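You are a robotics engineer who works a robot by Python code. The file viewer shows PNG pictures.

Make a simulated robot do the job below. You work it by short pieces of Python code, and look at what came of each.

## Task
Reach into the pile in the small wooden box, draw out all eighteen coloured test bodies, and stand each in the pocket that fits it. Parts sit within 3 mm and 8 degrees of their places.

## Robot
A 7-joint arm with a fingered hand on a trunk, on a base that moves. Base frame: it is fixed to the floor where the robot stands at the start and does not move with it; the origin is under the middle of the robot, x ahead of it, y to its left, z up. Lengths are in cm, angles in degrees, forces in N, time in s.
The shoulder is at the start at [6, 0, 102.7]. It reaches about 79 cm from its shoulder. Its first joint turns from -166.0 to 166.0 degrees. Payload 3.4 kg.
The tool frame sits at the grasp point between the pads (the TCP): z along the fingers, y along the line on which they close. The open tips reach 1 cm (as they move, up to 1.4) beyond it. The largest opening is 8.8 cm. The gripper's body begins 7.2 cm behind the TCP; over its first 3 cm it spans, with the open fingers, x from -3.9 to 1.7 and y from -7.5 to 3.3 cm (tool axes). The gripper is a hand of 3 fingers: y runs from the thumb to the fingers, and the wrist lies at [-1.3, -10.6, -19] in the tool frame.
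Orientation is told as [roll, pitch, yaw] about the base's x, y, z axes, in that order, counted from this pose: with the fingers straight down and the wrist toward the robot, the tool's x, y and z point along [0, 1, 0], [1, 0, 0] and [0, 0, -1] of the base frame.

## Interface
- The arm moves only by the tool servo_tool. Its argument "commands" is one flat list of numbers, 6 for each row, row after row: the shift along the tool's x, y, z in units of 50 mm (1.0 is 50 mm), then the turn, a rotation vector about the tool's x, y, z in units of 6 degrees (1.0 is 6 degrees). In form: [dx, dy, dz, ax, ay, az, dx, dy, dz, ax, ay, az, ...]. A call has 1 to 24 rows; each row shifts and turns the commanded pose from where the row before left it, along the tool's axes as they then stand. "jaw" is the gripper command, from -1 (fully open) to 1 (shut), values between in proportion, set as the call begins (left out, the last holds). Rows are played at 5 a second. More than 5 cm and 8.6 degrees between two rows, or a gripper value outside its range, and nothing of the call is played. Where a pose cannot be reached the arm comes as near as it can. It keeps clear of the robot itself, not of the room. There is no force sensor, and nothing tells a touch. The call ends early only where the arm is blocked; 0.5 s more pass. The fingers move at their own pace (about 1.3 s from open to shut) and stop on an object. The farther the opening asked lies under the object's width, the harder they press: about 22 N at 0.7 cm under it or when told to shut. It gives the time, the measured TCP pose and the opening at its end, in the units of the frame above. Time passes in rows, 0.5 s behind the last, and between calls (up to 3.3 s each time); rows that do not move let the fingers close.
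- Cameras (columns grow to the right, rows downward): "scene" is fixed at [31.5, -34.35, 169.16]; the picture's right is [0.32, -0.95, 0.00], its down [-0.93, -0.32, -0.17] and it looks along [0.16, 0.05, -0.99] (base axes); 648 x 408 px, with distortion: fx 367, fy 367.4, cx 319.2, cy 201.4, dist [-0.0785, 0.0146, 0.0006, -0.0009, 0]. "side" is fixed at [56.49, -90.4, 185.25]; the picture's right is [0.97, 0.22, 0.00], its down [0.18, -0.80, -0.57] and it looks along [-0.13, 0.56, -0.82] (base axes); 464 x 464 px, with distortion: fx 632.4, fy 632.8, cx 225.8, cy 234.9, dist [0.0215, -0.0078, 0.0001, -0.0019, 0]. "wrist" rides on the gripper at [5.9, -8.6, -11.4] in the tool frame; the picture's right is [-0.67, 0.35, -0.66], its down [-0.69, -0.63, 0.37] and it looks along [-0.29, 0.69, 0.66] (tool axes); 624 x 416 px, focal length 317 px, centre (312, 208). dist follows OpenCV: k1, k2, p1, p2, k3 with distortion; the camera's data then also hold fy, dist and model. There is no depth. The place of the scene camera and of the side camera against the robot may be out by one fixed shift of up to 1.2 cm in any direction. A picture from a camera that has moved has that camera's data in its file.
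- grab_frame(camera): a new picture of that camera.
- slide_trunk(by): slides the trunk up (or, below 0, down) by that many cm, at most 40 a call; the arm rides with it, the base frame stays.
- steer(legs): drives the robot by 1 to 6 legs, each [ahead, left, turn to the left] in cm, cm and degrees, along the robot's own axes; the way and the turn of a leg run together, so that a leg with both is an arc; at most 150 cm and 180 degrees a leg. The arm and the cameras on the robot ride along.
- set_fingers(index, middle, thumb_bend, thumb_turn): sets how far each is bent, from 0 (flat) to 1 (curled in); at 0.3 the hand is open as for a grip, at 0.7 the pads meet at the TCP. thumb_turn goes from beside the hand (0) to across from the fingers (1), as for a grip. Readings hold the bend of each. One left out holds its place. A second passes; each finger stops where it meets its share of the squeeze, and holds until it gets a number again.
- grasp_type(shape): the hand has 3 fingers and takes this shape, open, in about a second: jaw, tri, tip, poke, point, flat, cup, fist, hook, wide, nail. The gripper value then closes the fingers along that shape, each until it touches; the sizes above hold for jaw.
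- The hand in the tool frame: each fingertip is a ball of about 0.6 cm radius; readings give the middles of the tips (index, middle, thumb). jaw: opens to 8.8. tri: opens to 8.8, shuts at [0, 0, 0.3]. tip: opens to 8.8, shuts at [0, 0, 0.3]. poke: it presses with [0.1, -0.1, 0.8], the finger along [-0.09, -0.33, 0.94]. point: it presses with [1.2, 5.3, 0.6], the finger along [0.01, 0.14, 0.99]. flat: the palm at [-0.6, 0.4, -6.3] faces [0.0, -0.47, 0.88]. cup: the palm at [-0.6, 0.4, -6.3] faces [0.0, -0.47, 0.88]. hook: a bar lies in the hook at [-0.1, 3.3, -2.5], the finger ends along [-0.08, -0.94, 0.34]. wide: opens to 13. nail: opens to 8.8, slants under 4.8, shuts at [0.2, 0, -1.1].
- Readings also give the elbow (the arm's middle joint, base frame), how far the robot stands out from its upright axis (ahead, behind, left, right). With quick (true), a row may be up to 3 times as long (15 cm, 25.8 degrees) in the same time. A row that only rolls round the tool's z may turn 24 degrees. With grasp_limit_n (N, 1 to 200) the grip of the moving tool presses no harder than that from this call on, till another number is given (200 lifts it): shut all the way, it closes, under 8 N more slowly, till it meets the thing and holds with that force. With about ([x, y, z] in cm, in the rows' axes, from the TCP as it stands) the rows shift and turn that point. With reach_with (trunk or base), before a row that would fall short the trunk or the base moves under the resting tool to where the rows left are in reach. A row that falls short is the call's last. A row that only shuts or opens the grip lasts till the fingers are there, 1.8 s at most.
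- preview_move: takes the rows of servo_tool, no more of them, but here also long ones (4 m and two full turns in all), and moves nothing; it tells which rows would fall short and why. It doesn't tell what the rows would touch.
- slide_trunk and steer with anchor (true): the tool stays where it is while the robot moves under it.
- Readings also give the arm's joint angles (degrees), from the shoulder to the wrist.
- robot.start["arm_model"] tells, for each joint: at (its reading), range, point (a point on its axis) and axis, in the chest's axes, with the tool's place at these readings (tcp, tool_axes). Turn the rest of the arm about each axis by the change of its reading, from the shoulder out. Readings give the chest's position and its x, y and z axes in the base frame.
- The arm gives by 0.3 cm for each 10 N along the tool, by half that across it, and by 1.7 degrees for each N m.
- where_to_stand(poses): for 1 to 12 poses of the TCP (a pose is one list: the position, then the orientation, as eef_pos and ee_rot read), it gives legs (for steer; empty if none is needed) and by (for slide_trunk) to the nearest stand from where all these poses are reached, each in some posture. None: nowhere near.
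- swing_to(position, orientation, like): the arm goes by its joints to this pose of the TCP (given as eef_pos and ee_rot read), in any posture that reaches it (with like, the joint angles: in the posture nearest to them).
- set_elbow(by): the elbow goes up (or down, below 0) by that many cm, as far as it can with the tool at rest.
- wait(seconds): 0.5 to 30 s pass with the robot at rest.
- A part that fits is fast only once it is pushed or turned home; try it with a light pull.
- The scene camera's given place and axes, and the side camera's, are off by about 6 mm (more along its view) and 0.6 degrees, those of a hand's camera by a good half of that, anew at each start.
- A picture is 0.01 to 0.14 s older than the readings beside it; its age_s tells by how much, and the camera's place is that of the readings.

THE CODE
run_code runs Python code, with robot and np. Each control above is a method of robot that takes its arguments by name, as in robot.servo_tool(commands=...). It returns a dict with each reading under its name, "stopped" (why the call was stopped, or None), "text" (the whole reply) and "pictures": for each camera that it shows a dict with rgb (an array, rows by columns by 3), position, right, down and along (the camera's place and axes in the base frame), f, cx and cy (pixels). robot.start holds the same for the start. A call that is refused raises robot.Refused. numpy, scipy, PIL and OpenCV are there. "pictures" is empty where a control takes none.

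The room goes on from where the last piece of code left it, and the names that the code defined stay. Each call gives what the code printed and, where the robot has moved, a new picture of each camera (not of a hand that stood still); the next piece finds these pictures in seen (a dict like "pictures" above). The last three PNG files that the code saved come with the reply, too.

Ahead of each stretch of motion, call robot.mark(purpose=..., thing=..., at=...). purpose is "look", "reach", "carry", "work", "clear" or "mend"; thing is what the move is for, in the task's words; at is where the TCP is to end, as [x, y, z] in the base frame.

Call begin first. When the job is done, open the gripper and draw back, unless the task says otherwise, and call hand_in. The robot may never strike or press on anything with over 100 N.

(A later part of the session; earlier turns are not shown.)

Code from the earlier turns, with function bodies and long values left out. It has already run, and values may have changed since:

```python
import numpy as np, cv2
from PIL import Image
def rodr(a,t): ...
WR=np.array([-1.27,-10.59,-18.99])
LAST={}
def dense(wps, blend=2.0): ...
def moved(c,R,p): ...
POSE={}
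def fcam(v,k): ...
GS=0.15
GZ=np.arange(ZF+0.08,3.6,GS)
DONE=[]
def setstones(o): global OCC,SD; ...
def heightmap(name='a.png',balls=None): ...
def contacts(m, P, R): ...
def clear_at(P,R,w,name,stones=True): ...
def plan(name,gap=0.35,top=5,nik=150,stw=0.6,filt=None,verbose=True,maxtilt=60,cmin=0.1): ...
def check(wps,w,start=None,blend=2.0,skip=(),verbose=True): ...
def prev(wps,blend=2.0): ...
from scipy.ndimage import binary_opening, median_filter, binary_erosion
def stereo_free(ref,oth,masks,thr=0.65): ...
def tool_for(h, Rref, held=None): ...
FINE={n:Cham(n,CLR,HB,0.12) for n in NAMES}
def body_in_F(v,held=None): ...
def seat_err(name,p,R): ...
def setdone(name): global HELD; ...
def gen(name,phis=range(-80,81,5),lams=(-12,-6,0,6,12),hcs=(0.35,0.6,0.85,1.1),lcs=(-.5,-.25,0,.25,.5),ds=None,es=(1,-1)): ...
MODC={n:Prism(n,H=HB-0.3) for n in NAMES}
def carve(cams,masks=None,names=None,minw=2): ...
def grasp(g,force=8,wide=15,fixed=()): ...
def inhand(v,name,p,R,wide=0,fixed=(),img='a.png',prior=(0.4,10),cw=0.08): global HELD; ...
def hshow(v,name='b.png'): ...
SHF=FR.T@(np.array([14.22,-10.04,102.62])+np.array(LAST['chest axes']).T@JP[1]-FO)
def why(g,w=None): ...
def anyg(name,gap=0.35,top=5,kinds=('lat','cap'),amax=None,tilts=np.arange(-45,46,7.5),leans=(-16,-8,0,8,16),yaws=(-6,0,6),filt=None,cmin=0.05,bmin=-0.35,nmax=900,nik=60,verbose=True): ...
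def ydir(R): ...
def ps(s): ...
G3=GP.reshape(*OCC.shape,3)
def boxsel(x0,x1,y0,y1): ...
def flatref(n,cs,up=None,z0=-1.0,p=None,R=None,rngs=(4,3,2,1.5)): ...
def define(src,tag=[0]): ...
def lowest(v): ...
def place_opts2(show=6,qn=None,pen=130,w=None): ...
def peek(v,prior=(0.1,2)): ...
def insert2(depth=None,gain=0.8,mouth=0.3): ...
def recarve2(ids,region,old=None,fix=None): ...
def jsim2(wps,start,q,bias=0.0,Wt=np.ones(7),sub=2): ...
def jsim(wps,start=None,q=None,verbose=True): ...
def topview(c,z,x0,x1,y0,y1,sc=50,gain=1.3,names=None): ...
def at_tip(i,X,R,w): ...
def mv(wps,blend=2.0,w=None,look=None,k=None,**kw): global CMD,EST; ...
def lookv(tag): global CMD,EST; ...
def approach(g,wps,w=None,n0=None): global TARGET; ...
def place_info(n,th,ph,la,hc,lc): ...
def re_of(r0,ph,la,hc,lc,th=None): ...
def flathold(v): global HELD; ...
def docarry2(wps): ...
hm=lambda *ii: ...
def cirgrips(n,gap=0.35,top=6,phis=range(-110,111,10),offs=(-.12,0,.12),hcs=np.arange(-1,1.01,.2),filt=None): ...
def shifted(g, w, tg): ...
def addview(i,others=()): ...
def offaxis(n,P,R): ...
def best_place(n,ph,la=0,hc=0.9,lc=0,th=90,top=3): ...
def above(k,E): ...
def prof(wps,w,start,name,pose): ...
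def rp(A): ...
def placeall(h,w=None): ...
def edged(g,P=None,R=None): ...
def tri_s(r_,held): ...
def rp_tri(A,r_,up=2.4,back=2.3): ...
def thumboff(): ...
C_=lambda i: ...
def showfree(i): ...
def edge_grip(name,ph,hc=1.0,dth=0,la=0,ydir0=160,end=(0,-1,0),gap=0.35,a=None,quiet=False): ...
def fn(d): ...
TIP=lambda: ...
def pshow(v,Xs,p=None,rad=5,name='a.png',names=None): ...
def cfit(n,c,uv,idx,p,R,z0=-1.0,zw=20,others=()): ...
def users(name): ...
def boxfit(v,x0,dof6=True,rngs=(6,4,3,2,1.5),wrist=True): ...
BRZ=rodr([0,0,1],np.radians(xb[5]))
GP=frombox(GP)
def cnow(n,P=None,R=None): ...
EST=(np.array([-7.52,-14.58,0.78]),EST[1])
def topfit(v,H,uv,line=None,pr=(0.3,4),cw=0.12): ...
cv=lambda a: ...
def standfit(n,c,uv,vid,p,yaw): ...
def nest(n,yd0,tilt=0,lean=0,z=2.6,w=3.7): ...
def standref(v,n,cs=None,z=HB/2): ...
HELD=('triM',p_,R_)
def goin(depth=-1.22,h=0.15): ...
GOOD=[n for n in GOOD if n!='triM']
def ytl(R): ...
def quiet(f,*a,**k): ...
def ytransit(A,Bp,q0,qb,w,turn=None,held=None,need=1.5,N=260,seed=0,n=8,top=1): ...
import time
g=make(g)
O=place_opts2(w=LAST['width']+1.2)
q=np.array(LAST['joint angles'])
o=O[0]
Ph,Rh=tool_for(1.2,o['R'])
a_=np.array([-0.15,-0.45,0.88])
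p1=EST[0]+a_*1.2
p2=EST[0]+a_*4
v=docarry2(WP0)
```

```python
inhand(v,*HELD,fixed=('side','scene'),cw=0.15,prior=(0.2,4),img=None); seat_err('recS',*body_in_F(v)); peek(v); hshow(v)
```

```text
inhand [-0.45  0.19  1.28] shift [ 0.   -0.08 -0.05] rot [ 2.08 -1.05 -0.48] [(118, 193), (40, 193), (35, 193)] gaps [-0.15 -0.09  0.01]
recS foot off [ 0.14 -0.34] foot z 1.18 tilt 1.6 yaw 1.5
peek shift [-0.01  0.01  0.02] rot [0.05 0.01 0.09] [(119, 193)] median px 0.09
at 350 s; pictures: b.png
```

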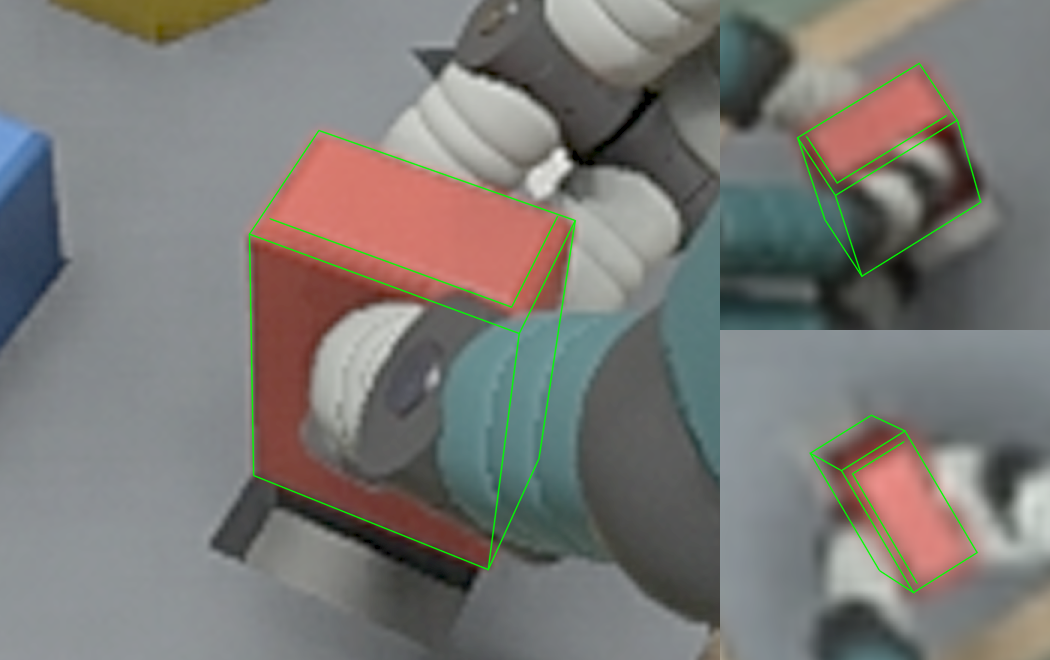

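```python
v=insert2()
```

```text
corr [-0.2   0.27 -0.89] 2.2 deg
rows 3 t 351.0 at [ -9.49 -11.95   3.35] err [0.09 0.18 0.  ] deg 0.30 w 0.93 q [45, 45, -22, 103, -110, -79, 84]
loc n=591/613 F [ -9.7  -12.09   3.47] vs reading [-0.13 -0.14  0.06] sd [0.02 0.03 0.04]
view 145 true-est [-0.12  0.03  0.12] true-CMD [ 0.02 -0.14  0.1 ]
peek shift [-0.01  0.01  0.01] rot [ 0.02 -0.05  0.04] [(118, 193)] median px 0.10
recS foot off [-0.14  0.02] foot z 0.42 tilt 0.3 yaw 0.2
{'static': '0.52@24/25 s1', 'bodies': '3.80@0/25 s68', 'stones': '36.01@24/25 s3', 'held': [0.3, 0.1, -0.4, -0.9, -1.2]}
rows 5 t 352.5 at [ -9.51 -12.11   1.71] err [ 0.07  0.02 -0.12] deg 0.57 w 0.93 q [46, 48, -22, 102, -108, -79, 82]
loc n=550/574 F [ -9.67 -12.23   1.85] vs reading [-0.13 -0.1   0.11] sd [0.03 0.03 0.04]
view 146 true-est [-0.1  -0.1   0.02] true-CMD [-0.08 -0.21  0.09]
peek shift [-0.01  0.02  0.01] rot [-0.14 -0.3  -0.69] [(89, 193)] median px 0.17
recS foot off [-0.09 -0.08] foot z -1.20 tilt 0.3 yaw 0.1
at 352 s; pictures: scene, wrist, side, b.png
```

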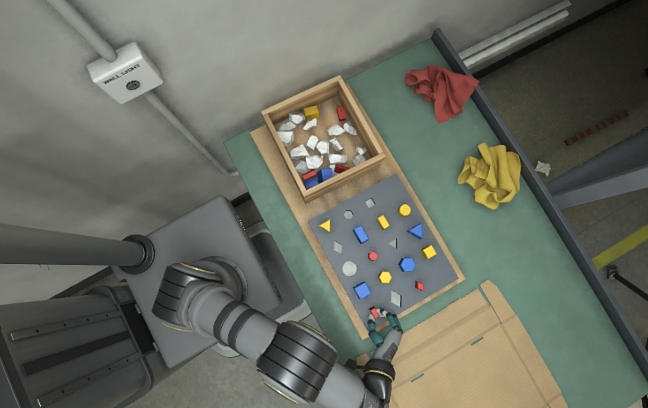

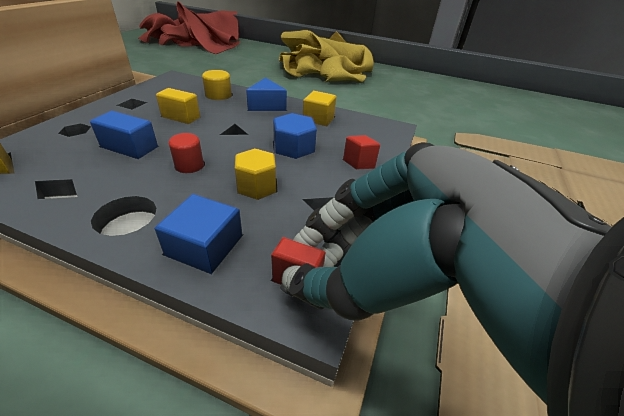

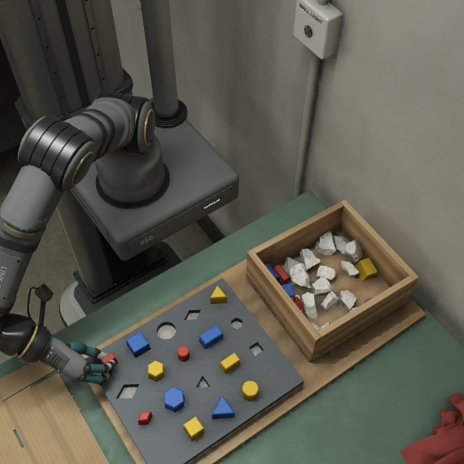

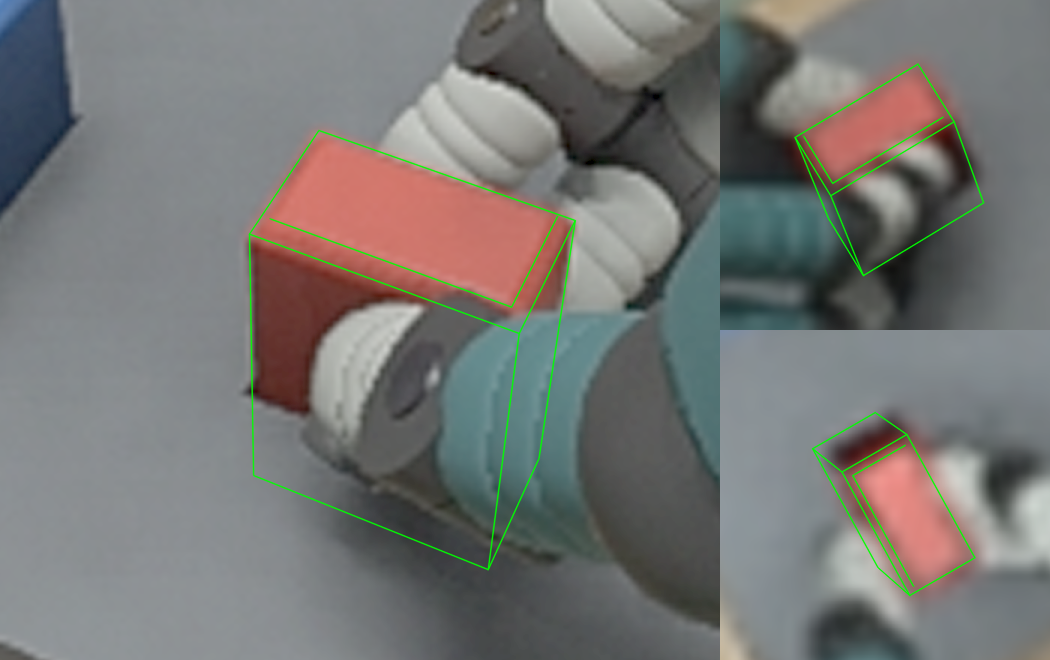

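```python
setdone('recS'); TARGET=None; GOOD=[n for n in GOOD if n!='recS']; FIX=[fcam(v,'scene'),fcam(v,'side')]
for i in (141,142): C_(i).poses={n:POSE[n] for n in POSE if n not in DONE}
stereo_free(C_(125),[C_(126),C_(123)],hm(126,123))
new=carve([C_(125),C_(141),C_(142),C_(126)]+FIX,hm(125,141,142,126)+[None,None],minw=0); setstones(binary_opening(OCC&new,np.ones((3,3,3)))); heightmap('b.png')
flatref('sqS',[C_(125),C_(141),C_(124)]+FIX,rngs=(2,1.5,1.2)); flatref('rhM',[C_(125),C_(141),C_(124)]+FIX,rngs=(2,1.5,1.2))
GA=anyg('sqS',top=3); GO=gopt(GA[0]); why(GO[0]); print(tobox(MODC['sqS'].V@POSE['sqS'][1].T+POSE['sqS'][0])); print(tobox(MODC['rhM'].V@POSE['rhM'][1].T+POSE['rhM'][0]))
```

```text
sqS [ 8.36 35.71 -0.07] moved [ 0.   -0.01 -0.01] axis [-0.28 -0.96 -0.  ] [(27, 189), (40, 133), (137, 189), (103, 193), (0, 191)]
rhM [ 1.52 39.42 -0.04] moved [0.01 0.02 0.01] axis [ 0.97 -0.24 -0.01] [(164, 205), (141, 205), (129, 207), (101, 205), (140, 205)]
sqS cap s0.47 P [ 7.87 35.82  0.4 ] w3.27 ang [9, 10, 10] 25 clr [ 0.19  1.99 -0.06  0.19] ydir83 tilt38 lean3 axis [ 0.1  -0.98 -0.14] [9, 47, 36, 111, -13, -18, -75]
sqS cap s0.41 P [ 7.85 35.83  0.37] w3.27 ang [4, 10, 10] 22 clr [ 0.17  1.43 -0.12  0.14] ydir84 tilt46 lean1 axis [ 0.1  -0.98 -0.14] [-3, 44, 24, 114, -13, -28, -71]
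sqS cap s-0.38 P [ 7.84 35.75  0.35] w3.34 ang [22, 22, 17] 42 clr [ 0.21  0.65 -0.49  0.13] ydir89 tilt46 lean7 axis [ 0.1  -0.96 -0.28] [2, 46, 24, 114, -33, -34, -58]
(0.35, 0.35) sqS cap s0.55 P [ 7.9  35.83  0.29] w3.26 ang [1, 9, 9] 28 clr [ 0.13  1.71 -0.02  0.13] ydir83 tilt41 lean1 axis [ 0.11 -0.99 -0.11] [7, 47, 36, 112, -2, -21, -86]
(0.35, 0.35) sqS cap s0.55 P [ 7.84 35.85  0.3 ] w3.25 ang [3, 8, 8] 32 clr [ 0.14  1.78 -0.02  0.16] ydir81 tilt41 lean1 axis [ 0.09 -0.99 -0.1 ] [7, 47, 36, 112, -1, -22, -86]
(0.35, 0.35) sqS cap s0.54 P [ 7.82 35.85  0.44] w3.25 ang [3, 7, 7] 34 clr [0.12 1.81 0.04 0.16] ydir81 tilt42 lean1 axis [ 0.08 -0.99 -0.1 ] [7, 47, 36, 112, 1, -23, -88]
   static 0.13 back 0.0 sphere 12 [ 7.41 40.14  3.2 ];   bodies 1.71 back 0.0 sphere 10 [ 5.56 39.7   2.39];   self 0.13 back 0.0 sphere 0 [ 8.04 38.4  -0.24];   stones -0.02 back 0.0 sphere 20 [ 7.18 33.15  0.66]; a [0. 0. 1.]
[[ 6.71 34.04 -0.99]
 [ 6.71 34.04  0.86]
 [ 4.91 34.49  0.86]
 [ 4.91 34.49 -0.99]
 [ 7.5  37.23 -0.99]
 [ 7.5  37.23  0.86]
 [ 5.7  37.68  0.86]
 [ 5.7  37.68 -0.99]]
[[ 0.73 38.39  0.89]
 [ 0.54 37.5  -1.02]
 [ 0.96 39.57 -1.  ]
 [ 1.15 40.47  0.91]
 [-2.49 39.04  0.92]
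 [-2.68 38.15 -1.  ]
 [-2.26 40.23 -0.98]
 [-2.07 41.12  0.93]]
at 352 s; pictures: b.png
```

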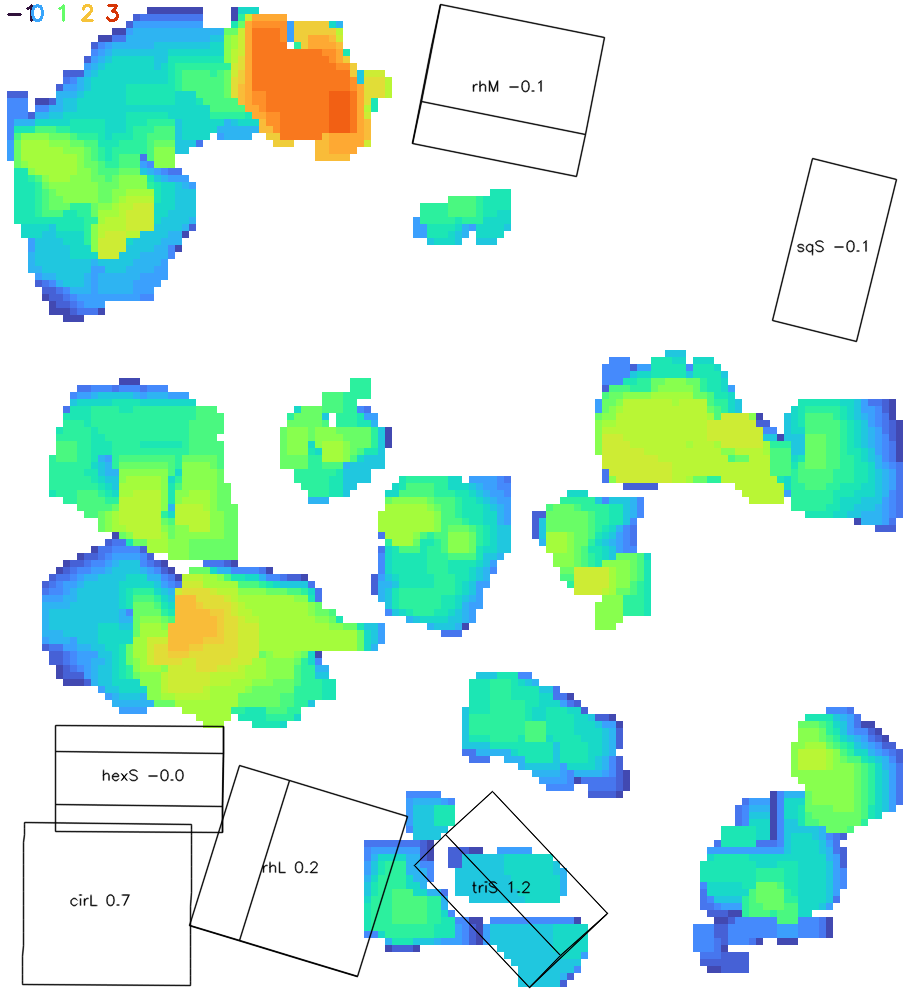

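```python
OCCc=OCC.copy(); PS=POSE['sqS']; PR=POSE['rhM']; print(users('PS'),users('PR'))
def hyp(P0_,piv,yaw,d):
    Rz=rodr([0,0,1],np.radians(yaw)); pv=frombox([piv[0],piv[1],0]); return (pv+Rz@(P0_[0]-pv)+BRZ@np.array([d[0],d[1],0]),Rz@P0_[1])
for yaw,d in ((-20,(-0.2,0)),(-35,(-0.2,0)),(-50,(-0.2,0.2)),(-35,(-1,0)),(-70,(-0.5,0))):
    POSE['sqS']=hyp(PS,(7.5,37.23),yaw,d); print(yaw,d,tobox(POSE['sqS'][0])); plan('sqS',top=2,nik=30,stw=1.0)
POSE['sqS']=PS
```

```text
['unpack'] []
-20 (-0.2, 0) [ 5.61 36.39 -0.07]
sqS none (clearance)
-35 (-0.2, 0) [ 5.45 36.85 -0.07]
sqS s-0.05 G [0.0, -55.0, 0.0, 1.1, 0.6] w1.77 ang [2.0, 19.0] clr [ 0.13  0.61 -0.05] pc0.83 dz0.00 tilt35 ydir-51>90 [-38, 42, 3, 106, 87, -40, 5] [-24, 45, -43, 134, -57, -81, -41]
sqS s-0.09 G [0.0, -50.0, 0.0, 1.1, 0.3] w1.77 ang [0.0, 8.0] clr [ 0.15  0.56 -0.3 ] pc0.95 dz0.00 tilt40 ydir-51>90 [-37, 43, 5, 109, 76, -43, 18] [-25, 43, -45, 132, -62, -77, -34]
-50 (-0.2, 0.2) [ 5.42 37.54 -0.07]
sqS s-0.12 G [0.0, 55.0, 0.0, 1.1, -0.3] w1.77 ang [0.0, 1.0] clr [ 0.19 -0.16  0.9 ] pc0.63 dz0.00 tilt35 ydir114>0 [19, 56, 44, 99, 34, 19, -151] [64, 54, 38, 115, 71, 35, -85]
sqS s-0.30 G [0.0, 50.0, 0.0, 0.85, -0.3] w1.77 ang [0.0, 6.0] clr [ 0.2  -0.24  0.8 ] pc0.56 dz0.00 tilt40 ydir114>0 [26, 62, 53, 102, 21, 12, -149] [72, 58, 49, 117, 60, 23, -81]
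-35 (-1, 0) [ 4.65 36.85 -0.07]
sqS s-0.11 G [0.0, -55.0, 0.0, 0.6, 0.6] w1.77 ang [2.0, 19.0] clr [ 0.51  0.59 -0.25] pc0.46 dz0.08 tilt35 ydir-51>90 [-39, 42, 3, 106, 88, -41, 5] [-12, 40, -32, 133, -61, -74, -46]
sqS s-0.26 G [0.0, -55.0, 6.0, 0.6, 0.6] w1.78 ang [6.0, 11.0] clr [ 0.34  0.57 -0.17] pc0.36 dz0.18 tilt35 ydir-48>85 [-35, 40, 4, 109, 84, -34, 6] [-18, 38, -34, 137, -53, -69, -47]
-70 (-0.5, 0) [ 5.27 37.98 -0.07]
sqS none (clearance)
at 352 s; pictures: none, as the robot has not moved
```

```python
POSE['sqS']=(PS[0]+[30,0,0],PS[1]); setstones(OCCc&~boxsel(-3.5,0,35,38.2))
for yaw,d in ((-30,(0.3,-0.5)),(-50,(1,-0.5)),(-30,(1.5,-1.5)),(-70,(2,-0.5)),(0,(2,-2.5)),(-90,(3,-1)),(30,(3,-3)),(50,(4,-3))):
    POSE['rhM']=hyp(PR,(-2.4,39.6),yaw,d); print(yaw,d,tobox(POSE['rhM'][0])); plan('rhM',top=2,nik=30,stw=1.0)
POSE['sqS']=PS; POSE['rhM']=PR; setstones(OCCc)
```

```text
-30 (0.3, -0.5) [-0.83 38.03 -0.04]
rhM none (walls)
-50 (1, -0.5) [-0.57 37.66 -0.04]
rhM none (walls)
-30 (1.5, -1.5) [ 0.37 37.03 -0.04]
rhM none (walls)
-70 (2, -0.5) [-0.11 37.46 -0.04]
rhM none (walls)
0 (2, -2.5) [ 1.24 36.81 -0.04]
rhM none (walls)
-90 (3, -1) [ 0.31 36.96 -0.04]
rhM none (walls)
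30 (3, -3) [ 2.16 37.17 -0.04]
rhM none (walls)
50 (4, -3) [ 2.87 37.67 -0.04]
rhM none (clearance)
at 352 s; pictures: none, as the robot has not moved
```

```python
def bcam(c): return moved(c,c.R@BRZ,tobox(c.p))   # camera in the box frame
ims=[]
for i in (124,125,141):
    c=C_(i); P_=frombox([-3.2,38.5,0.3]); u=c.proj(P_); f_=c.K[0,0]/np.linalg.norm(P_-c.p); r_=int(4.2*f_); box=(int(u[0]-r_),int(u[1]-r_),int(u[0]+r_),int(u[1]+r_))
    im=cv2.warpAffine(c.rgb,np.array([[260/r_,0,-box[0]*260/r_],[0,260/r_,-box[1]*260/r_]]),(520,520),flags=cv2.INTER_CUBIC); im=np.clip(im*1.4,0,255).astype(np.uint8)
    for X,col in (((-3.25,38.4,-0.35),(255,0,255)),((-3.2,38.6,0.5),(0,255,255))):
        X=frombox(X); uu=(c.proj(X)-box[:2])*260/r_; cv2.circle(im,tuple(int(a) for a in uu),int(0.58*c.K[0,0]/np.linalg.norm(X-c.p)*260/r_),col,1)
    ims.append(im)
Image.fromarray(np.hstack(ims)).save('a.png')
Image.fromarray(np.hstack([topview(bcam(C_(124)),z,-8,2,34,41.5,sc=60) for z in (0.0,2.0)])).save('b.png')
Image.fromarray(np.hstack([topview(bcam(FIX[0]),1.0,-11.5,8,20,41.5,sc=36),topview(bcam(FIX[1]),1.0,-11.5,8,20,41.5,sc=36)])).save('c.png')
```

```text
at 352 s; pictures: a.png, b.png, c.png
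```

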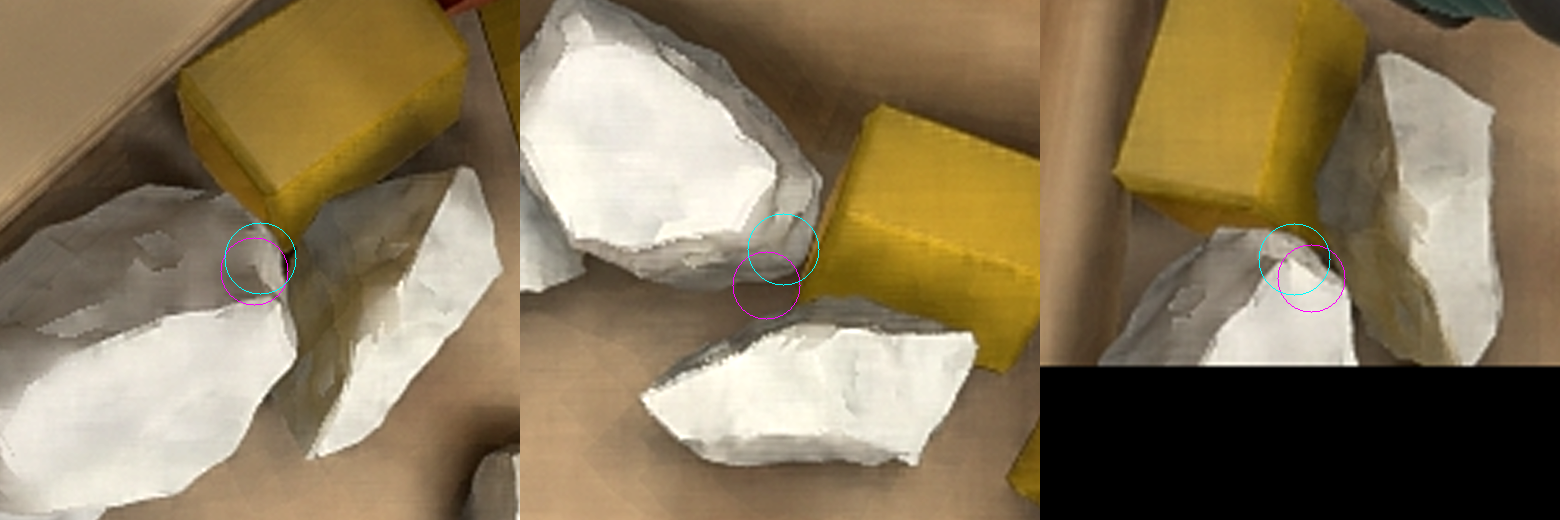

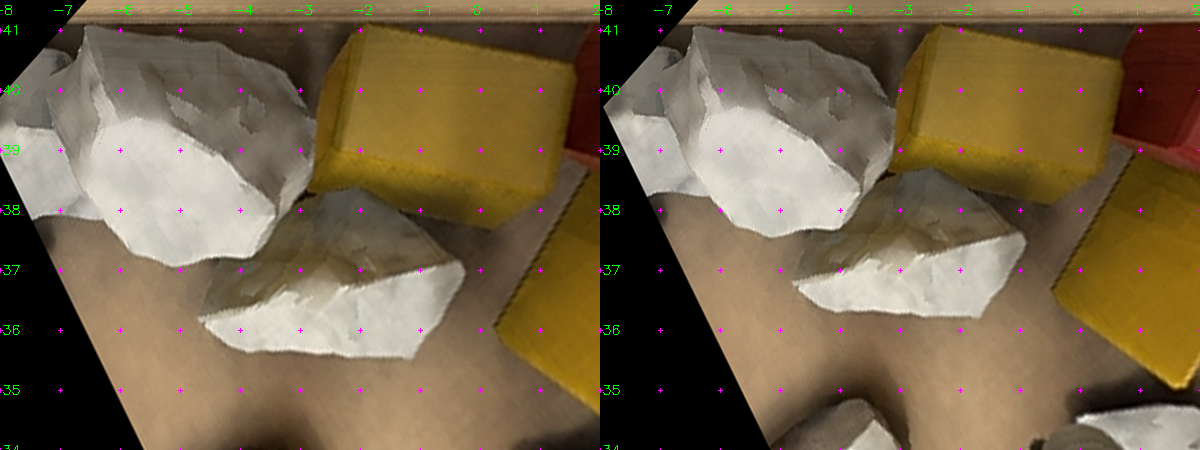

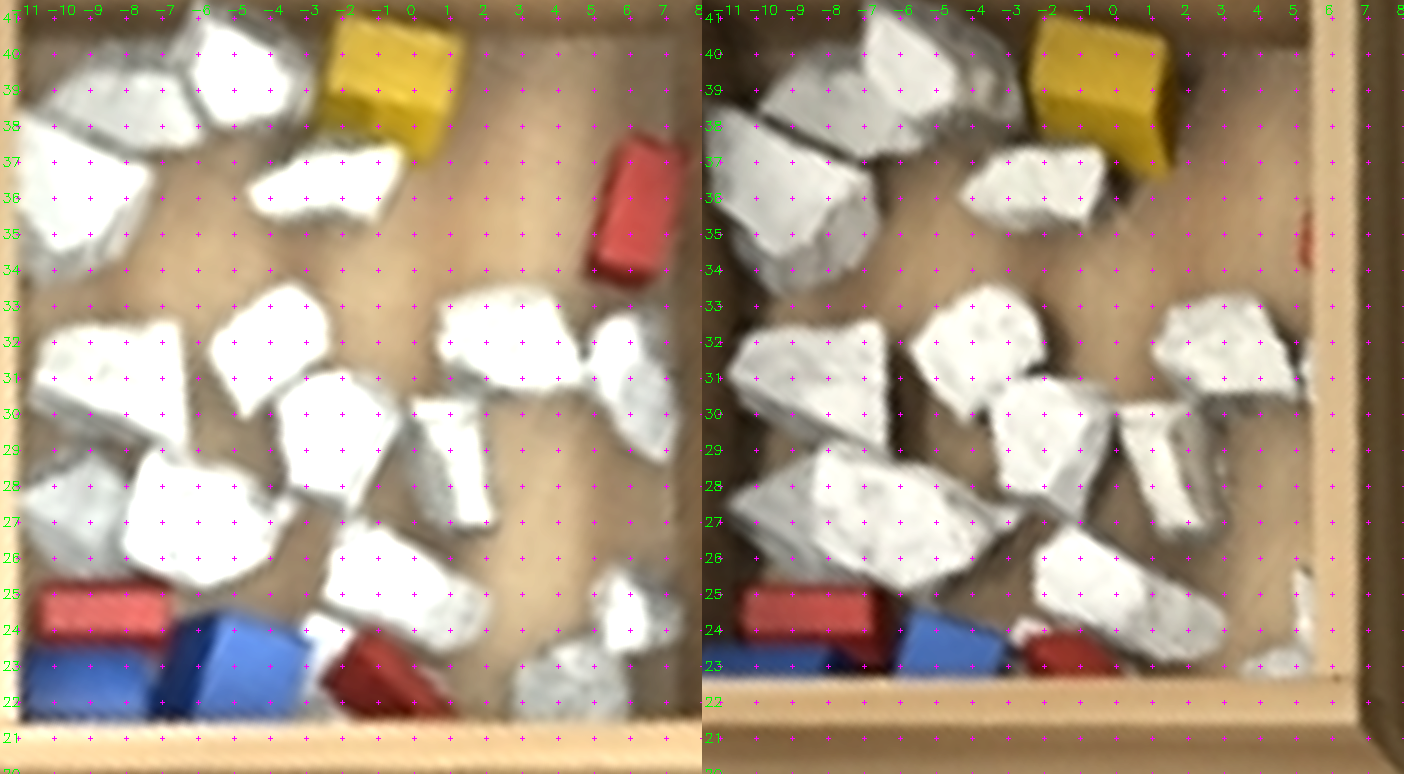

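```python
from scipy.ndimage import maximum_filter, grey_dilation
def hmap(O): return np.where(O.any(2),GZ[len(GZ)-1-O[:,:,::-1].argmax(2)],-9)
def rebuild(old,cams,masks,rad=1.2,drop=0.9):
    h=hmap(old); k=int(rad/GS); ii=np.arange(-k,k+1); dd=np.hypot(*np.meshgrid(ii,ii))*GS
    hh=grey_dilation(h,footprint=dd<=rad,structure=-drop*dd); new=carve(cams,masks,minw=0)
    return binary_opening(new&(G3[...,2]<=hh[:,:,None]+0.01),np.ones((3,3,3)))|old&new
O=rebuild(OCCc,FIX,[None,None]); setstones(O); heightmap('a.png')
def overlay(cs,name='b.png'):
    E=OCC&~binary_erosion(OCC); X=GP[E.ravel()]; ims=[]
    for c in cs:
        k=((X-c.p)@c.R[2]>3); u=c.proj(X[k]); M=np.zeros(c.rgb.shape[:2],np.uint8); 
        for a,dz in zip(u,np.linalg.norm(X[k]-c.p,axis=1)):
            if -5<a[0]<630 and -5<a[1]<420: cv2.circle(M,(int(a[0]),int(a[1])),max(1,int(0.08*c.K[0,0]/dz)),1,-1)
        im=np.clip(c.rgb*1.3,0,255).astype(np.uint8); e=M>cv2.erode(M,np.ones((3,3),np.uint8)); im[e]=(255,0,255); ims.append(im[:,:480])
    Image.fromarray(cv2.resize(np.hstack(ims),None,fx=1.6,fy=1.6)).save(name)
overlay([C_(123),C_(124)])
```

```text
at 352 s; pictures: a.png, b.png
```

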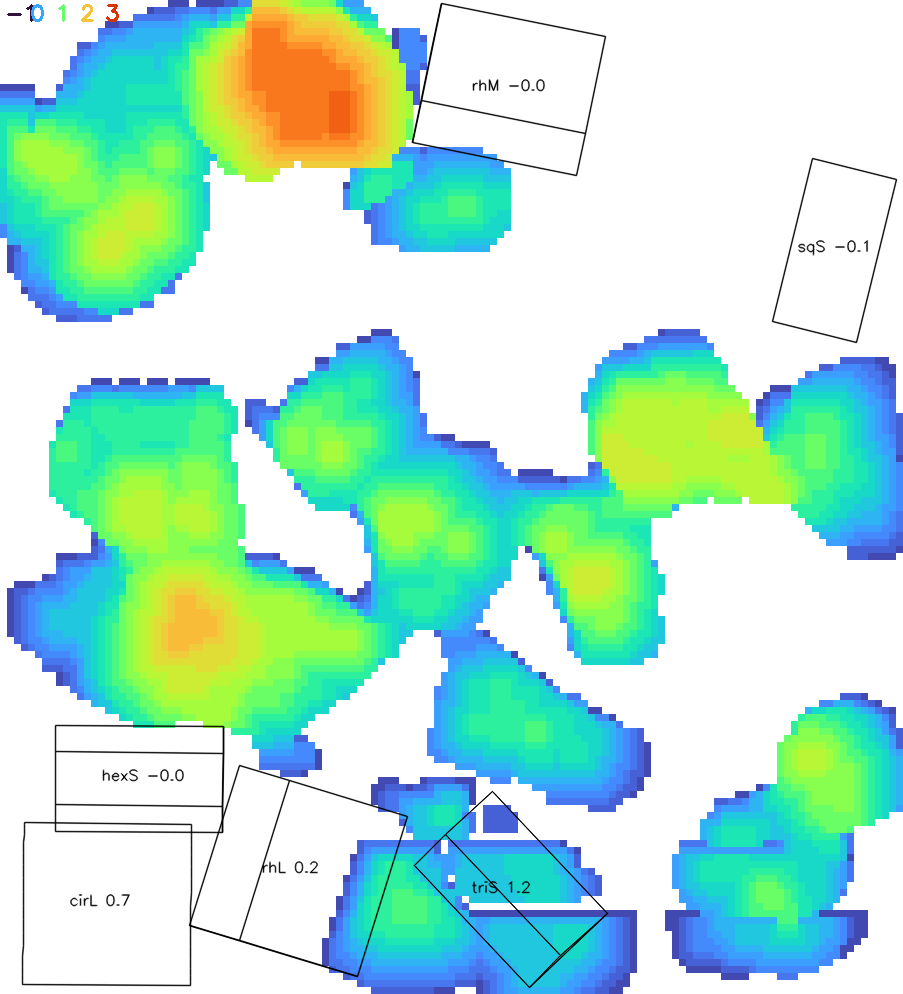

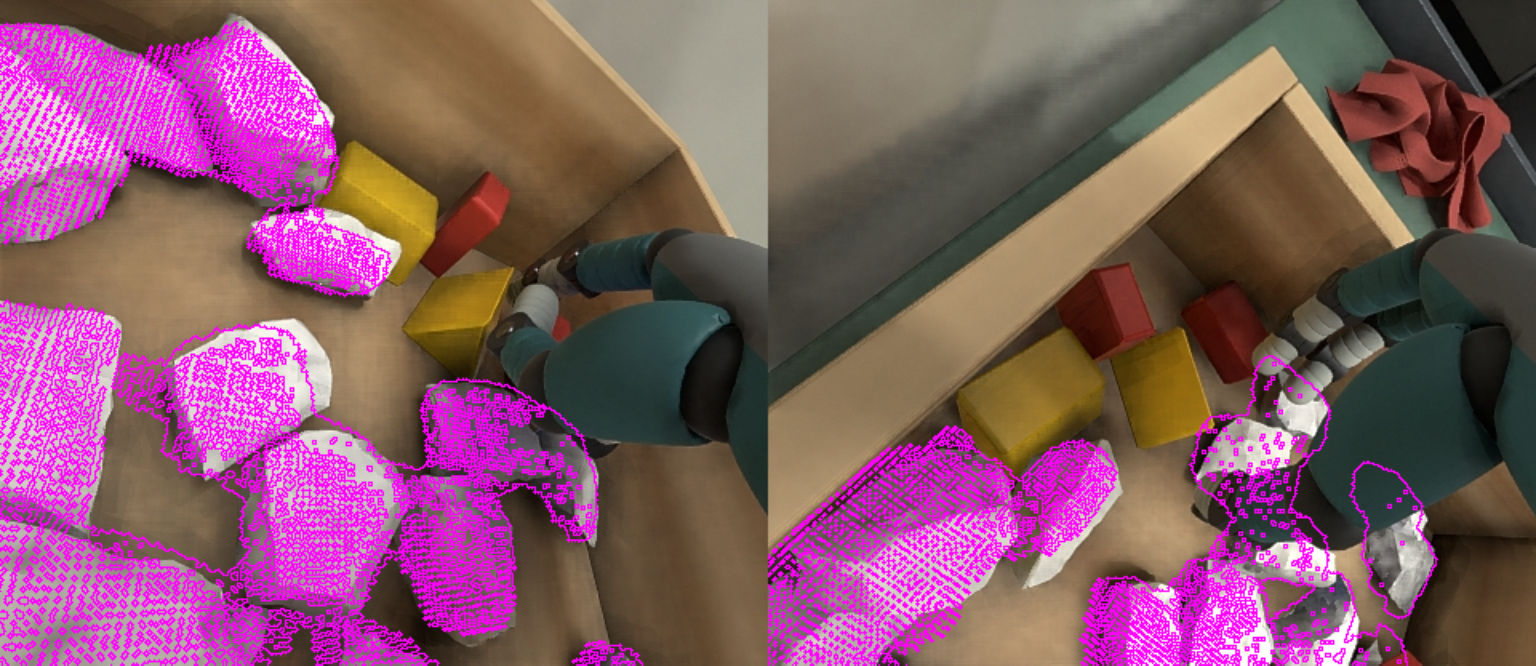

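```python
def lyingpose(n,x,y,ax,face=0):
    m=MODC[n]; a=BRZ@np.array([np.cos(np.radians(ax)),np.sin(np.radians(ax)),0]); nb=m.N[face]; zb=np.array([0,0,1.]); dn=np.array([0,0,-1.])
    R=np.c_[dn,np.cross(a,dn),a]@np.c_[nb,np.cross(zb,nb),zb].T; return frombox([x,y,-1+m.h[face]]),R
def fam(n,ds,phis=(-55,-50,-45,-40,40,45,50,55),lams=(-6,0,6),hcs=(0.85,1.1),lcs=(-.3,0,.3),amax=15):
    G,P,R=gen(n,ds=ds,phis=phis,lams=lams,hcs=hcs,lcs=lcs); P,w,an,C,y=contacts(MODC[n],P,R); k=(an.max(1)<amax)&(np.abs(y[:,0]-y[:,1])<0.4); return G[k],P[k],R[k],w[k]
def quick(n,pose,F,gap=0.3):
    G,P,R,w=F; p,Rb=pose; Rw=Rb@R; Pw=P@Rb.T+p; k=(Rw[:,2,2]<-0.45)&(np.linalg.norm(Pw+Rw@WR-SHF,axis=1)<55); Rw,Pw,w,G=Rw[k],Pw[k],w[k],G[k]
    c=np.array(clear_at(Pw,Rw,w+2*gap,n)).T; s=np.minimum(np.minimum(c[:,0],c[:,1]),c[:,2]); j=s.argmax(); return s[j],ydir(Rw[j]),G[j,2],c[j]
Fq=fam('sqS',[0,90,180,270]); print(len(Fq[0]))
for ax in (15,30,45,60,75,90,105,120,150,180):
    print('ax',ax)
    for y in (38.5,37.5,36.5,35.5):
        print('  y',y,' '.join('%5.2f(%4d)'%quick('sqS',lyingpose('sqS',x,y,ax),Fq)[:2] for x in (2,3,4,5)))
```

```text
1128
ax 15
  y 38.5 -0.81( 107) -0.77( 107) -0.77( 107) -0.77( 107)
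  y 37.5 -0.99(  98) -0.85( 106) -0.60( 102) -0.05( 106)
  y 36.5 -0.49( -73) -0.75( -73) -0.42( 106) -0.02( 102)
  y 35.5 -0.54( 102) -0.72(  99) -0.81(  99) -0.52(  99)
ax 30
  y 38.5 -0.96( 113) -0.48( -58) -0.16( -58) -0.04( -58)
  y 37.5 -0.81( -58) -0.65( -62) -0.43( -62) -0.33( -62)
  y 36.5 -0.49( 114) -0.67( 114) -0.78( -65) -0.42( 114)
  y 35.5 -0.95( 114) -0.95( 114) -0.95( 114) -0.91( -62)
ax 45
  y 38.5 -0.95( 136) -0.53( -43) -0.04( -43)  0.20( -47)
  y 37.5 -0.58( -47) -0.48( -47) -0.19( -50)  0.14( -50)
  y 36.5 -1.02( -47) -0.83( -50) -0.78( -50) -0.30( -50)
  y 35.5 -1.25( -50) -1.23( -50) -0.97( -47) -0.57( -50)
ax 60
  y 38.5 -0.62( 151) -0.54( -28) -0.00( -28) -0.05( -36)
  y 37.5 -0.30( -32) -0.14( -28)  0.25( -35) -0.05( -36)
  y 36.5 -0.79( -35) -0.53( -28) -0.14( -35) -0.27( -35)
  y 35.5 -1.18( 147) -0.83( -28) -0.49( -35) -0.68( -35)
ax 75
  y 38.5 -0.23( -12) -0.32( -12)  0.03( -21) -0.59( 162)
  y 37.5  0.03( -13)  0.20( -17)  0.03( -21) -0.59( 162)
  y 36.5 -0.27( -13)  0.07( -20) -0.06( -21) -0.59( 162)
  y 35.5 -0.70( -13) -0.35( -20) -0.54( -20) -0.59( 162)
ax 90
  y 38.5  0.04(   1) -0.09(  -6) -0.70( 173) -1.36(  -6)
  y 37.5  0.20(  -2)  0.19(  -6) -0.27( 174) -1.36(  -6)
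  y 36.5  0.31(  -5)  0.19(  -6) -0.27( 174) -1.36(  -6)
  y 35.5 -0.03( 177)  0.01( 174) -0.33( 174) -1.36(  -6)
ax 105
  y 38.5  0.16(   8) -0.64(   9) -1.35(   9) -1.82(   9)
  y 37.5  0.36(   9) -0.64(   9) -1.35(   9) -1.82(   9)
  y 36.5  0.36(   9) -0.64(   9) -1.35(   9) -1.82(   9)
  y 35.5  0.28(   9) -0.64(   9) -1.35(   9) -1.62(  16)
ax 120
  y 38.5 -0.16(  24) -1.16(  24) -1.74(  31) -1.74(  31)
  y 37.5 -0.16(  24) -1.16(  24) -1.76(  27) -1.76(  27)
  y 36.5 -0.16(  24) -1.16(  24) -2.02(  23) -2.12(  24)
  y 35.5 -0.16(  24) -1.16(  24) -1.82(  27) -1.77(  31)
ax 150
  y 38.5 -1.80(  54) -1.83(  57) -1.68(  57) -1.66(  57)
  y 37.5 -1.79(  61) -1.64(  62) -1.68(  57) -1.63(  57)
  y 36.5 -0.83(  61) -1.15(  61) -1.57(  62) -1.63(  57)
  y 35.5 -0.47(  61) -0.96(  61) -1.30(  57) -1.29(  54)
ax 180
  y 38.5 -1.41(  91) -1.40(  92) -1.40(  92) -1.40(  92)
  y 37.5 -1.38(  91) -0.69(  91) -0.69(  92) -0.69(  92)
  y 36.5 -1.38(  91) -0.84(  91) -0.19(  91) -0.03(  91)
  y 35.5 -1.38(  91) -0.65(  91) -0.62(  84) -0.45(  84)
at 352 s; pictures: none, as the robot has not moved
```

```python
define('''def pushsim(polys,path,mu=0.55,rad=0.58,step=0.04,wts=None):
    from scipy.optimize import nnls
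    polys=[np.array(p_,float) for p_ in polys]; cen=[p_.mean(0) for p_ in polys]; loc=[p_-c_ for p_,c_ in zip(polys,cen)]; cc=[0.62*np.linalg.norm(l_,axis=1).mean() for l_ in loc]; S=np.array([[c_[0],c_[1],0.] for c_ in cen]); nb=len(polys)
    wts=wts or [1]*nb; sc=np.concatenate([np.array([1,1,1/c_])/np.sqrt(w_) for c_,w_ in zip(cc,wts)]); path=np.array(path,float); L=np.r_[0,np.cumsum(np.linalg.norm(np.diff(path,axis=0),axis=1))]; s=np.arange(0,L[-1]+step,step); X=np.c_[np.interp(s,L,path[:,0]),np.interp(s,L,path[:,1])]
    def verts(i): c,s_=np.cos(S[i,2]),np.sin(S[i,2]); return loc[i]@np.array([[c,s_],[-s_,c]])+S[i,:2]
    def near(V,x):
        E=np.roll(V,-1,0)-V; t=np.clip(((x-V)*E).sum(1)/(E*E).sum(1),0,1); C=V+t[:,None]*E; d=np.linalg.norm(C-x,axis=1); j=d.argmin(); cr=E[:,0]*(x-V)[:,1]-E[:,1]*(x-V)[:,0]; ins=(cr>0).all() or (cr<0).all()
        n=(C[j]-x)/max(d[j],1e-9); 
        if d[j]<0.02 or ins: n=np.array([-E[j,1],E[j,0]])/np.linalg.norm(E[j]); n=n*np.sign(n@(V.mean(0)-C[j]))
        return C[j],(-d[j] if ins else d[j]),n
    def J(i,c,d): r=np.zeros(3*nb); a=c-S[i,:2]; r[3*i:3*i+3]=[d[0],d[1],a[0]*d[1]-a[1]*d[0]]; return r
    for x0,x1 in zip(X[:-1],X[1:]):
        A=[];b=[]; VV=[verts(i) for i in range(nb)]
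        for i,V in enumerate(VV):
            c,d,n=near(V,x0)
            if d-rad<0.15:
                for sg in(1,-1): e=n+sg*mu*np.array([-n[1],n[0]]); A.append(J(i,c,e)); b.append(e@(x1-x0)-max(d-rad,-0.01))
            for v_ in V:
                for n,d in(((1,0),v_[0]+11.53),((-1,0),7.55-v_[0]),((0,1),v_[1]-20.08),((0,-1),41.18-v_[1])):
                    if d<0.15:
                        for sg in(1,-1): e=np.array(n)+sg*mu*np.array([-n[1],n[0]]); A.append(J(i,v_,e)); b.append(-max(d,0))
                for k,U in enumerate(VV):
                    if k!=i and np.linalg.norm(v_-S[k,:2])<3.5:
                        c,d,n=near(U,v_)
                        if d<0.15:
                            for sg in(1,-1): e=n+sg*mu*np.array([-n[1],n[0]]); A.append(J(k,c,e)-J(i,c,e)); b.append(-max(d,0))
        if not A: continue
        A=np.array(A)*sc; b=np.array(b); E=np.vstack([A.T,b]); f=np.zeros(len(E)); f[-1]=1; u,_=nnls(E,f,maxiter=500); r=E@u-f
        if abs(r[-1])<1e-6: return S,[verts(i) for i in range(nb)],x0
        dv=-r[:-1]/r[-1]
        if np.abs(dv).max()>12*step: return S,[verts(i) for i in range(nb)],x0
        S+=(dv*sc).reshape(nb,3)
    return S,[verts(i) for i in range(nb)],None
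''')
from scipy.spatial import ConvexHull
def outline(n):
    V=tobox(FINE[n].V@POSE[n][1].T+POSE[n][0])[:,:2]; return V[ConvexHull(V).vertices]
Q_=outline('sqS'); print(Q_)
for path in ([(6.92,33.4),(5.6,35.0),(5.5,36.2)],[(6.92,33.4),(5.9,34.6),(5.3,36.3)],[(6.92,33.4),(6.0,34.2),(5.6,36.0),(5.0,36.6)],[(6.92,33.4),(6.2,33.9),(6.2,35.8),(5.2,36.8)],[(6.92,33.4),(6.3,33.9),(6.6,35.8),(5.3,36.8)],[(6.92,33.4),(6.3,34.2),(6.7,35.9),(5.3,36.8)]):
    for mu in (0.4,0.55,0.8):
        S_,V_,jam=pushsim([Q_],path,mu); print(mu,S_[0,:2],'axis %.0f'%(76+np.degrees(S_[0,2])),jam,end=' | ')
    print()
```

```text
[[ 5.71 37.71]
 [ 4.9  34.46]
 [ 4.9  34.46]
 [ 4.99 34.31]
 [ 6.55 33.92]
 [ 6.7  34.01]
 [ 7.51 37.26]
 [ 7.51 37.26]
 [ 7.42 37.41]
 [ 5.86 37.8 ]]
0.4 [ 5.6  38.06] axis 33 None | 0.55 [ 5.63 38.18] axis 36 None | 0.8 [ 5.67 38.37] axis 41 None | 
0.4 [ 5.63 38.46] axis 38 None | 0.55 [ 5.68 38.64] axis 42 None | 0.8 [ 5.67 38.61] axis 41 None | 
0.4 [ 5.62 38.87] axis 36 None | 0.55 [ 5.62 38.9 ] axis 37 None | 0.8 [ 5.62 38.9 ] axis 37 None | 
0.4 [ 5.67 39.16] axis 42 None | 0.55 [ 5.66 39.16] axis 42 None | 0.8 [ 5.64 39.17] axis 43 None | 
0.4 [ 5.49 39.19] axis 48 None | 0.55 [ 5.5  39.23] axis 50 None | 0.8 [ 5.48 39.24] axis 51 None | 
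0.4 [ 5.42 39.08] axis 46 None | 0.55 [ 5.45 39.24] axis 51 None | 0.8 [ 5.45 39.24] axis 51 None |
at 352 s; pictures: none, as the robot has not moved
```

```python
from scipy.interpolate import RegularGridInterpolator as RGI
t0=time.time(); Fq=fam('sqS',[0,90,180,270],phis=(-55,-48,-40,40,48,55),lams=(-6,0,6,12),lcs=(-.35,0,.35))
gx,gy,ga=np.arange(1.5,6.1,.5),np.arange(35,39.1,.5),np.arange(30,121,10)
FE=np.array([[[quick('sqS',lyingpose('sqS',x,y,a),Fq)[0] for a in ga] for y in gy] for x in gx]); fe=RGI((gx,gy,ga),FE,bounds_error=False,fill_value=-2); print(time.time()-t0)
for k,a in enumerate(ga):
    i,j=np.unravel_index(FE[:,:,k].argmax(),FE.shape[:2]); print(a,gx[i],gy[j],FE[i,j,k].round(2),(FE[:,:,k]>0.1).sum())
Qs=Q_[[0,1,3,4,5,6,8,9]]
def evalpath(path,cases=((0.4,(0,0)),(0.55,(-.1,.1)),(0.55,(0,-.12)),(0.8,(-.1,0)))):
    o=[]
    for mu,d in cases:
        S_,V_,jam=pushsim([Qs],np.array(path)+d,mu,step=0.07); x=np.r_[S_[0,:2],76+np.degrees(S_[0,2])]; o.append((float(fe(x)[0])-(jam is not None)*2-0.05*np.linalg.norm((x-[3,37,85])/[1,1,20]),x))
    return min(a for a,_ in o),[x.round(1).tolist() for _,x in o]
for path in ([(6.92,38.3),(6.3,37.4),(6.1,36.4),(4.3,36.2)],[(6.92,38.3),(6.0,37.6),(6.4,36.2),(4.3,36.0)]): t0=time.time(); print(evalpath(path),time.time()-t0)
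```

```text
13.286525249481201
30 6.0 37.0 0.18 1
40 5.0 38.5 0.25 8
50 4.5 38.0 0.25 9
60 4.0 37.5 0.26 7
70 3.5 37.0 0.39 9
80 3.0 37.0 0.42 12
90 2.5 36.5 0.42 16
100 2.0 36.0 0.42 17
110 1.5 36.0 0.42 14
120 1.5 36.0 0.34 8
(np.float64(-2.206407346128217), [[5.6, 33.9, 91.0], [5.8, 34.0, 93.2], [5.5, 33.7, 92.4], [5.7, 33.9, 95.0]]) 0.05710482597351074
(np.float64(-2.2193557690435144), [[5.8, 33.6, 88.3], [6.0, 33.8, 90.2], [5.5, 33.5, 90.5], [5.8, 33.7, 92.9]]) 0.06978940963745117
at 352 s; pictures: none, as the robot has not moved
```

```python
def optpath(p0,ev,N=500,sd=0.5,fixed=1,seed=0,lo=(-10.9,20.7),hi=(6.92,40.55),lw=0.02):
    rs=np.random.default_rng(seed); f=lambda p:(lambda e:(e[0]-lw*np.linalg.norm(np.diff(p,axis=0),axis=1).sum(),e[1]))(ev(p)); best=[(f(np.array(p,float)),np.array(p,float)) for p in p0]
    for it in range(N):
        best.sort(key=lambda o:-o[0][0]); best=best[:6]; p=best[rs.integers(len(best))][1].copy(); p[fixed:]+=rs.normal(0,sd*rs.choice([1,.5,.2]),p[fixed:].shape)*(rs.random((len(p)-fixed,1))<0.7); p=np.clip(p,lo,hi); best.append((f(p),p))
    o=max(best,key=lambda o:o[0][0]); print(round(o[0][0],2),o[1].round(2).tolist(),o[0][1]); return o[1]
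t0=time.time()
pa_=optpath([[(6.92,38.3),(5.5,38.0),(6.9,37.5),(6.9,36),(4.3,36.4)],[(6.92,38.3),(6.3,37.7),(6.9,37.2),(6.6,35.5),(4.3,36.4)]],evalpath,N=450); print(time.time()-t0)
pb_=optpath([[(6.92,33.4),(6.0,33.9),(6.9,34.3),(6.9,36.3),(5,37.2)],[(6.92,33.4),(6.5,33.8),(6.9,34.6),(6.9,36.5),(4.5,37.2)]],evalpath,N=450); print(time.time()-t0)
```

```text
-1.01 [[6.92, 38.3], [6.78, 37.76], [6.87, 37.64], [6.52, 37.48], [5.58, 38.6]] [[5.9, 35.2, 79.0], [6.0, 35.2, 80.3], [5.9, 35.1, 78.8], [6.0, 35.2, 80.4]]
18.510462045669556
-0.03 [[6.92, 33.4], [5.75, 34.52], [6.53, 34.75], [6.92, 37.13], [5.86, 37.21]] [[4.4, 37.7, 58.2], [4.4, 38.1, 51.8], [4.5, 37.7, 55.7], [4.6, 38.1, 51.6]]
54.54654884338379
at 352 s; pictures: none, as the robot has not moved
```

```python
Qr=outline('rhM'); print(Qr); Dp=[(-4.5,36.3),(-3.9,35.6),(-1.2,35.5),(-0.4,37.1),(-2.2,38.0),(-3.2,37.9)]
def after(n,S_,P0_,poly):
    c=np.array(poly).mean(0); return hyp(P0_,c,np.degrees(S_[2]),S_[:2]-c)
PRM=POSE['rhM']
for path in ([(-2.95,40.5),(-0.6,40.4)],[(-2.95,40.5),(-2.4,40.1),(-0.6,39.3)],[(-2.95,40.5),(-2.5,40.2),(-2.0,39.5),(0.2,38.9)],[(-2.95,40.5),(-2.5,40.2),(-2.0,39.3),(0.8,38.3)]):
    for mu in (0.4,0.55,0.8):
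        S_,V_,jam=pushsim([Qr,Dp],path,mu,wts=[1,1.3]); print(mu,S_[0,:2],'axis %.0f'%(-11.4+np.degrees(S_[0,2])),'D',(S_[1,:2]-np.mean(Dp,0)).round(1),jam,end=' | ')
    print(); S_,V_,jam=pushsim([Qr,Dp],path,0.55,wts=[1,1.3]); POSE['rhM']=after('rhM',S_[0],PRM,Qr); anyg('rhM',top=2,nik=20); POSE['rhM']=PRM
```

```text
[[-2.79 38.37]
 [-2.71 38.16]
 [ 0.57 37.49]
 [ 0.73 37.65]
 [ 0.9  38.44]
 [ 1.26 40.25]
 [ 1.18 40.46]
 [-2.1  41.13]
 [-2.26 40.96]
 [-2.42 40.18]]
0.4 [ 0.88 38.49] axis -42 D [0. 0.] None | 0.55 [ 0.88 38.49] axis -42 D [0. 0.] None | 0.8 [ 0.88 38.49] axis -42 D [0. 0.] None | 
rhM cap s1.31 P [ 2.94 38.3   0.76] w3.23 ang [0, 0, 0] 16 clr [0.38 1.22 0.42 0.15] ydir-44 tilt-30 lean-0 axis [-0.  1.  0.] [-43, 39, 2, 110, 92, -38, -2]
rhM cap s1.24 P [ 3.13 38.45  0.95] w3.28 ang [10, 10, 10] 18 clr [0.49 0.83 0.62 0.25] ydir-35 tilt-31 lean-4 axis [-0.1   0.98 -0.14] [-36, 36, 5, 113, 79, -29, 0]
0.4 [ 1.47 38.04] axis -21 D [ 0.  -0.1] None | 0.55 [ 1.41 37.94] axis -22 D [ 0.1 -0.2] None | 0.8 [ 1.26 37.71] axis -27 D [ 0.2 -0.4] None | 
rhM cap s1.40 P [ 3.67 37.94  0.96] w3.23 ang [0, 0, 0] 21 clr [0.77 0.37 0.72 0.22] ydir-25 tilt-22 lean-0 axis [ 0.  1. -0.] [-35, 36, 4, 111, 82, -26, -19]
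rhM cap s1.38 P [ 3.65 37.9   0.76] w3.23 ang [0, 0, 0] 7 clr [0.48 0.26 0.62 0.15] ydir-25 tilt-30 lean-0 axis [ 0.  1. -0.] [-30, 36, 8, 116, 58, -28, 6]
0.4 [ 2.39 37.96] axis -19 D [ 0.  -0.1] None | 0.55 [ 2.32 37.8 ] axis -22 D [ 0.1 -0.2] None | 0.8 [ 2.04 37.36] axis -33 D [ 0.2 -0.5] None | 
rhM cap s1.28 P [ 4.3  37.41  0.68] w3.33 ang [10, 10, 10] 10 clr [0.43 0.28 0.24 0.21] ydir147 tilt23 lean-5 axis [-0.1  -0.98  0.14] [-17, 54, 2, 74, 41, 65, -159]
rhM cap s1.25 P [ 4.29 37.38  0.65] w3.33 ang [10, 10, 10] 11 clr [0.41 0.28 0.19 0.23] ydir146 tilt31 lean-4 axis [-0.1  -0.98  0.14] [3, 56, 29, 80, 25, 54, -158]
0.4 [ 3.16 37.94] axis -4 D [ 0.  -0.1] None | 0.55 [ 3.11 37.7 ] axis -10 D [ 0.1 -0.3] None | 0.8 [ 2.85 37.07] axis -26 D [ 0.2 -0.5] None | 
rhM cap s-0.14 P [ 5.33 38.    1.1 ] w3.24 ang [8, 8, 13] 39 clr [ 0.79 -0.32  0.28  0.25] ydir166 tilt15 lean-7 axis [-0.   -0.99  0.14] [-24, 67, -4, 46, 32, 86, -157]
rhM cap s-0.21 P [ 5.25 38.    1.06] w3.30 ang [17, 11, 28] 56 clr [ 0.48 -0.13  0.37  0.36] ydir156 tilt24 lean-12 axis [-0.1  -0.96  0.28] [-13, 55, 13, 71, 26, 62, -159]
at 352 s; pictures: none, as the robot has not moved
```

```python
OCCr=OCC.copy(); SHAPE='poke'
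# the tall stone's outline from the close wrist views
stereo_free(C_(124),[C_(141),C_(142)],hm(141,142)); Image.fromarray(showfree(124)).save('b.png')
del C_(124).free
new=carve([C_(124),C_(141),C_(142),C_(125)],hm(124,141,142,125),minw=0); sel=boxsel(-4.2,-1.5,38.6,41.3); O=OCCr.copy(); O[sel]&=new[sel]; setstones(O)
Xs=frombox([(-2.9,40.45,0.55),(-2.4,40.1,0.45),(-0.6,39.3,0.35)]); heightmap('a.png',[(X,0.58) for X in Xs])
q=np.array(LAST['joint angles']); res=pbest(Xs,range(30,131,10),(-10,0,8,16),(-34,-28,-22,-16),skip=('rhM',),q0=q,top=8)
for X in Xs: pwhy(X,res[0][1][5])
```

```text
clr 0.47 [110, 0, -16] cost -62 [-8, 49, 12, 86, -136, -51, 53]
clr 0.43 [120, 0, -16] cost -48 [-10, 52, 10, 79, -139, -57, 49]
clr 0.40 [100, 8, -16] cost -45 [-6, 51, 12, 86, -135, -53, 66]
clr 0.39 [130, 0, -16] cost -29 [-13, 56, 8, 72, -142, -64, 45]
[-0.57 40.64  0.55]  static tip 0.15 rest 0.21@3; bodies tip -0.05 rest 0.50@3; stones tip 0.49 rest 0.12@3;
[-0.08 40.27  0.45]  static tip 0.50 rest 0.56@3; bodies tip -0.61 rest 0.24@3; stones tip 0.45 rest 0.21@3;
[ 1.69 39.41  0.35]  static tip 0.77 rest 1.36@3; bodies tip -1.14 rest 0.16@3; stones tip 0.93 rest 1.17@2;
at 352 s; pictures: b.png, a.png
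```

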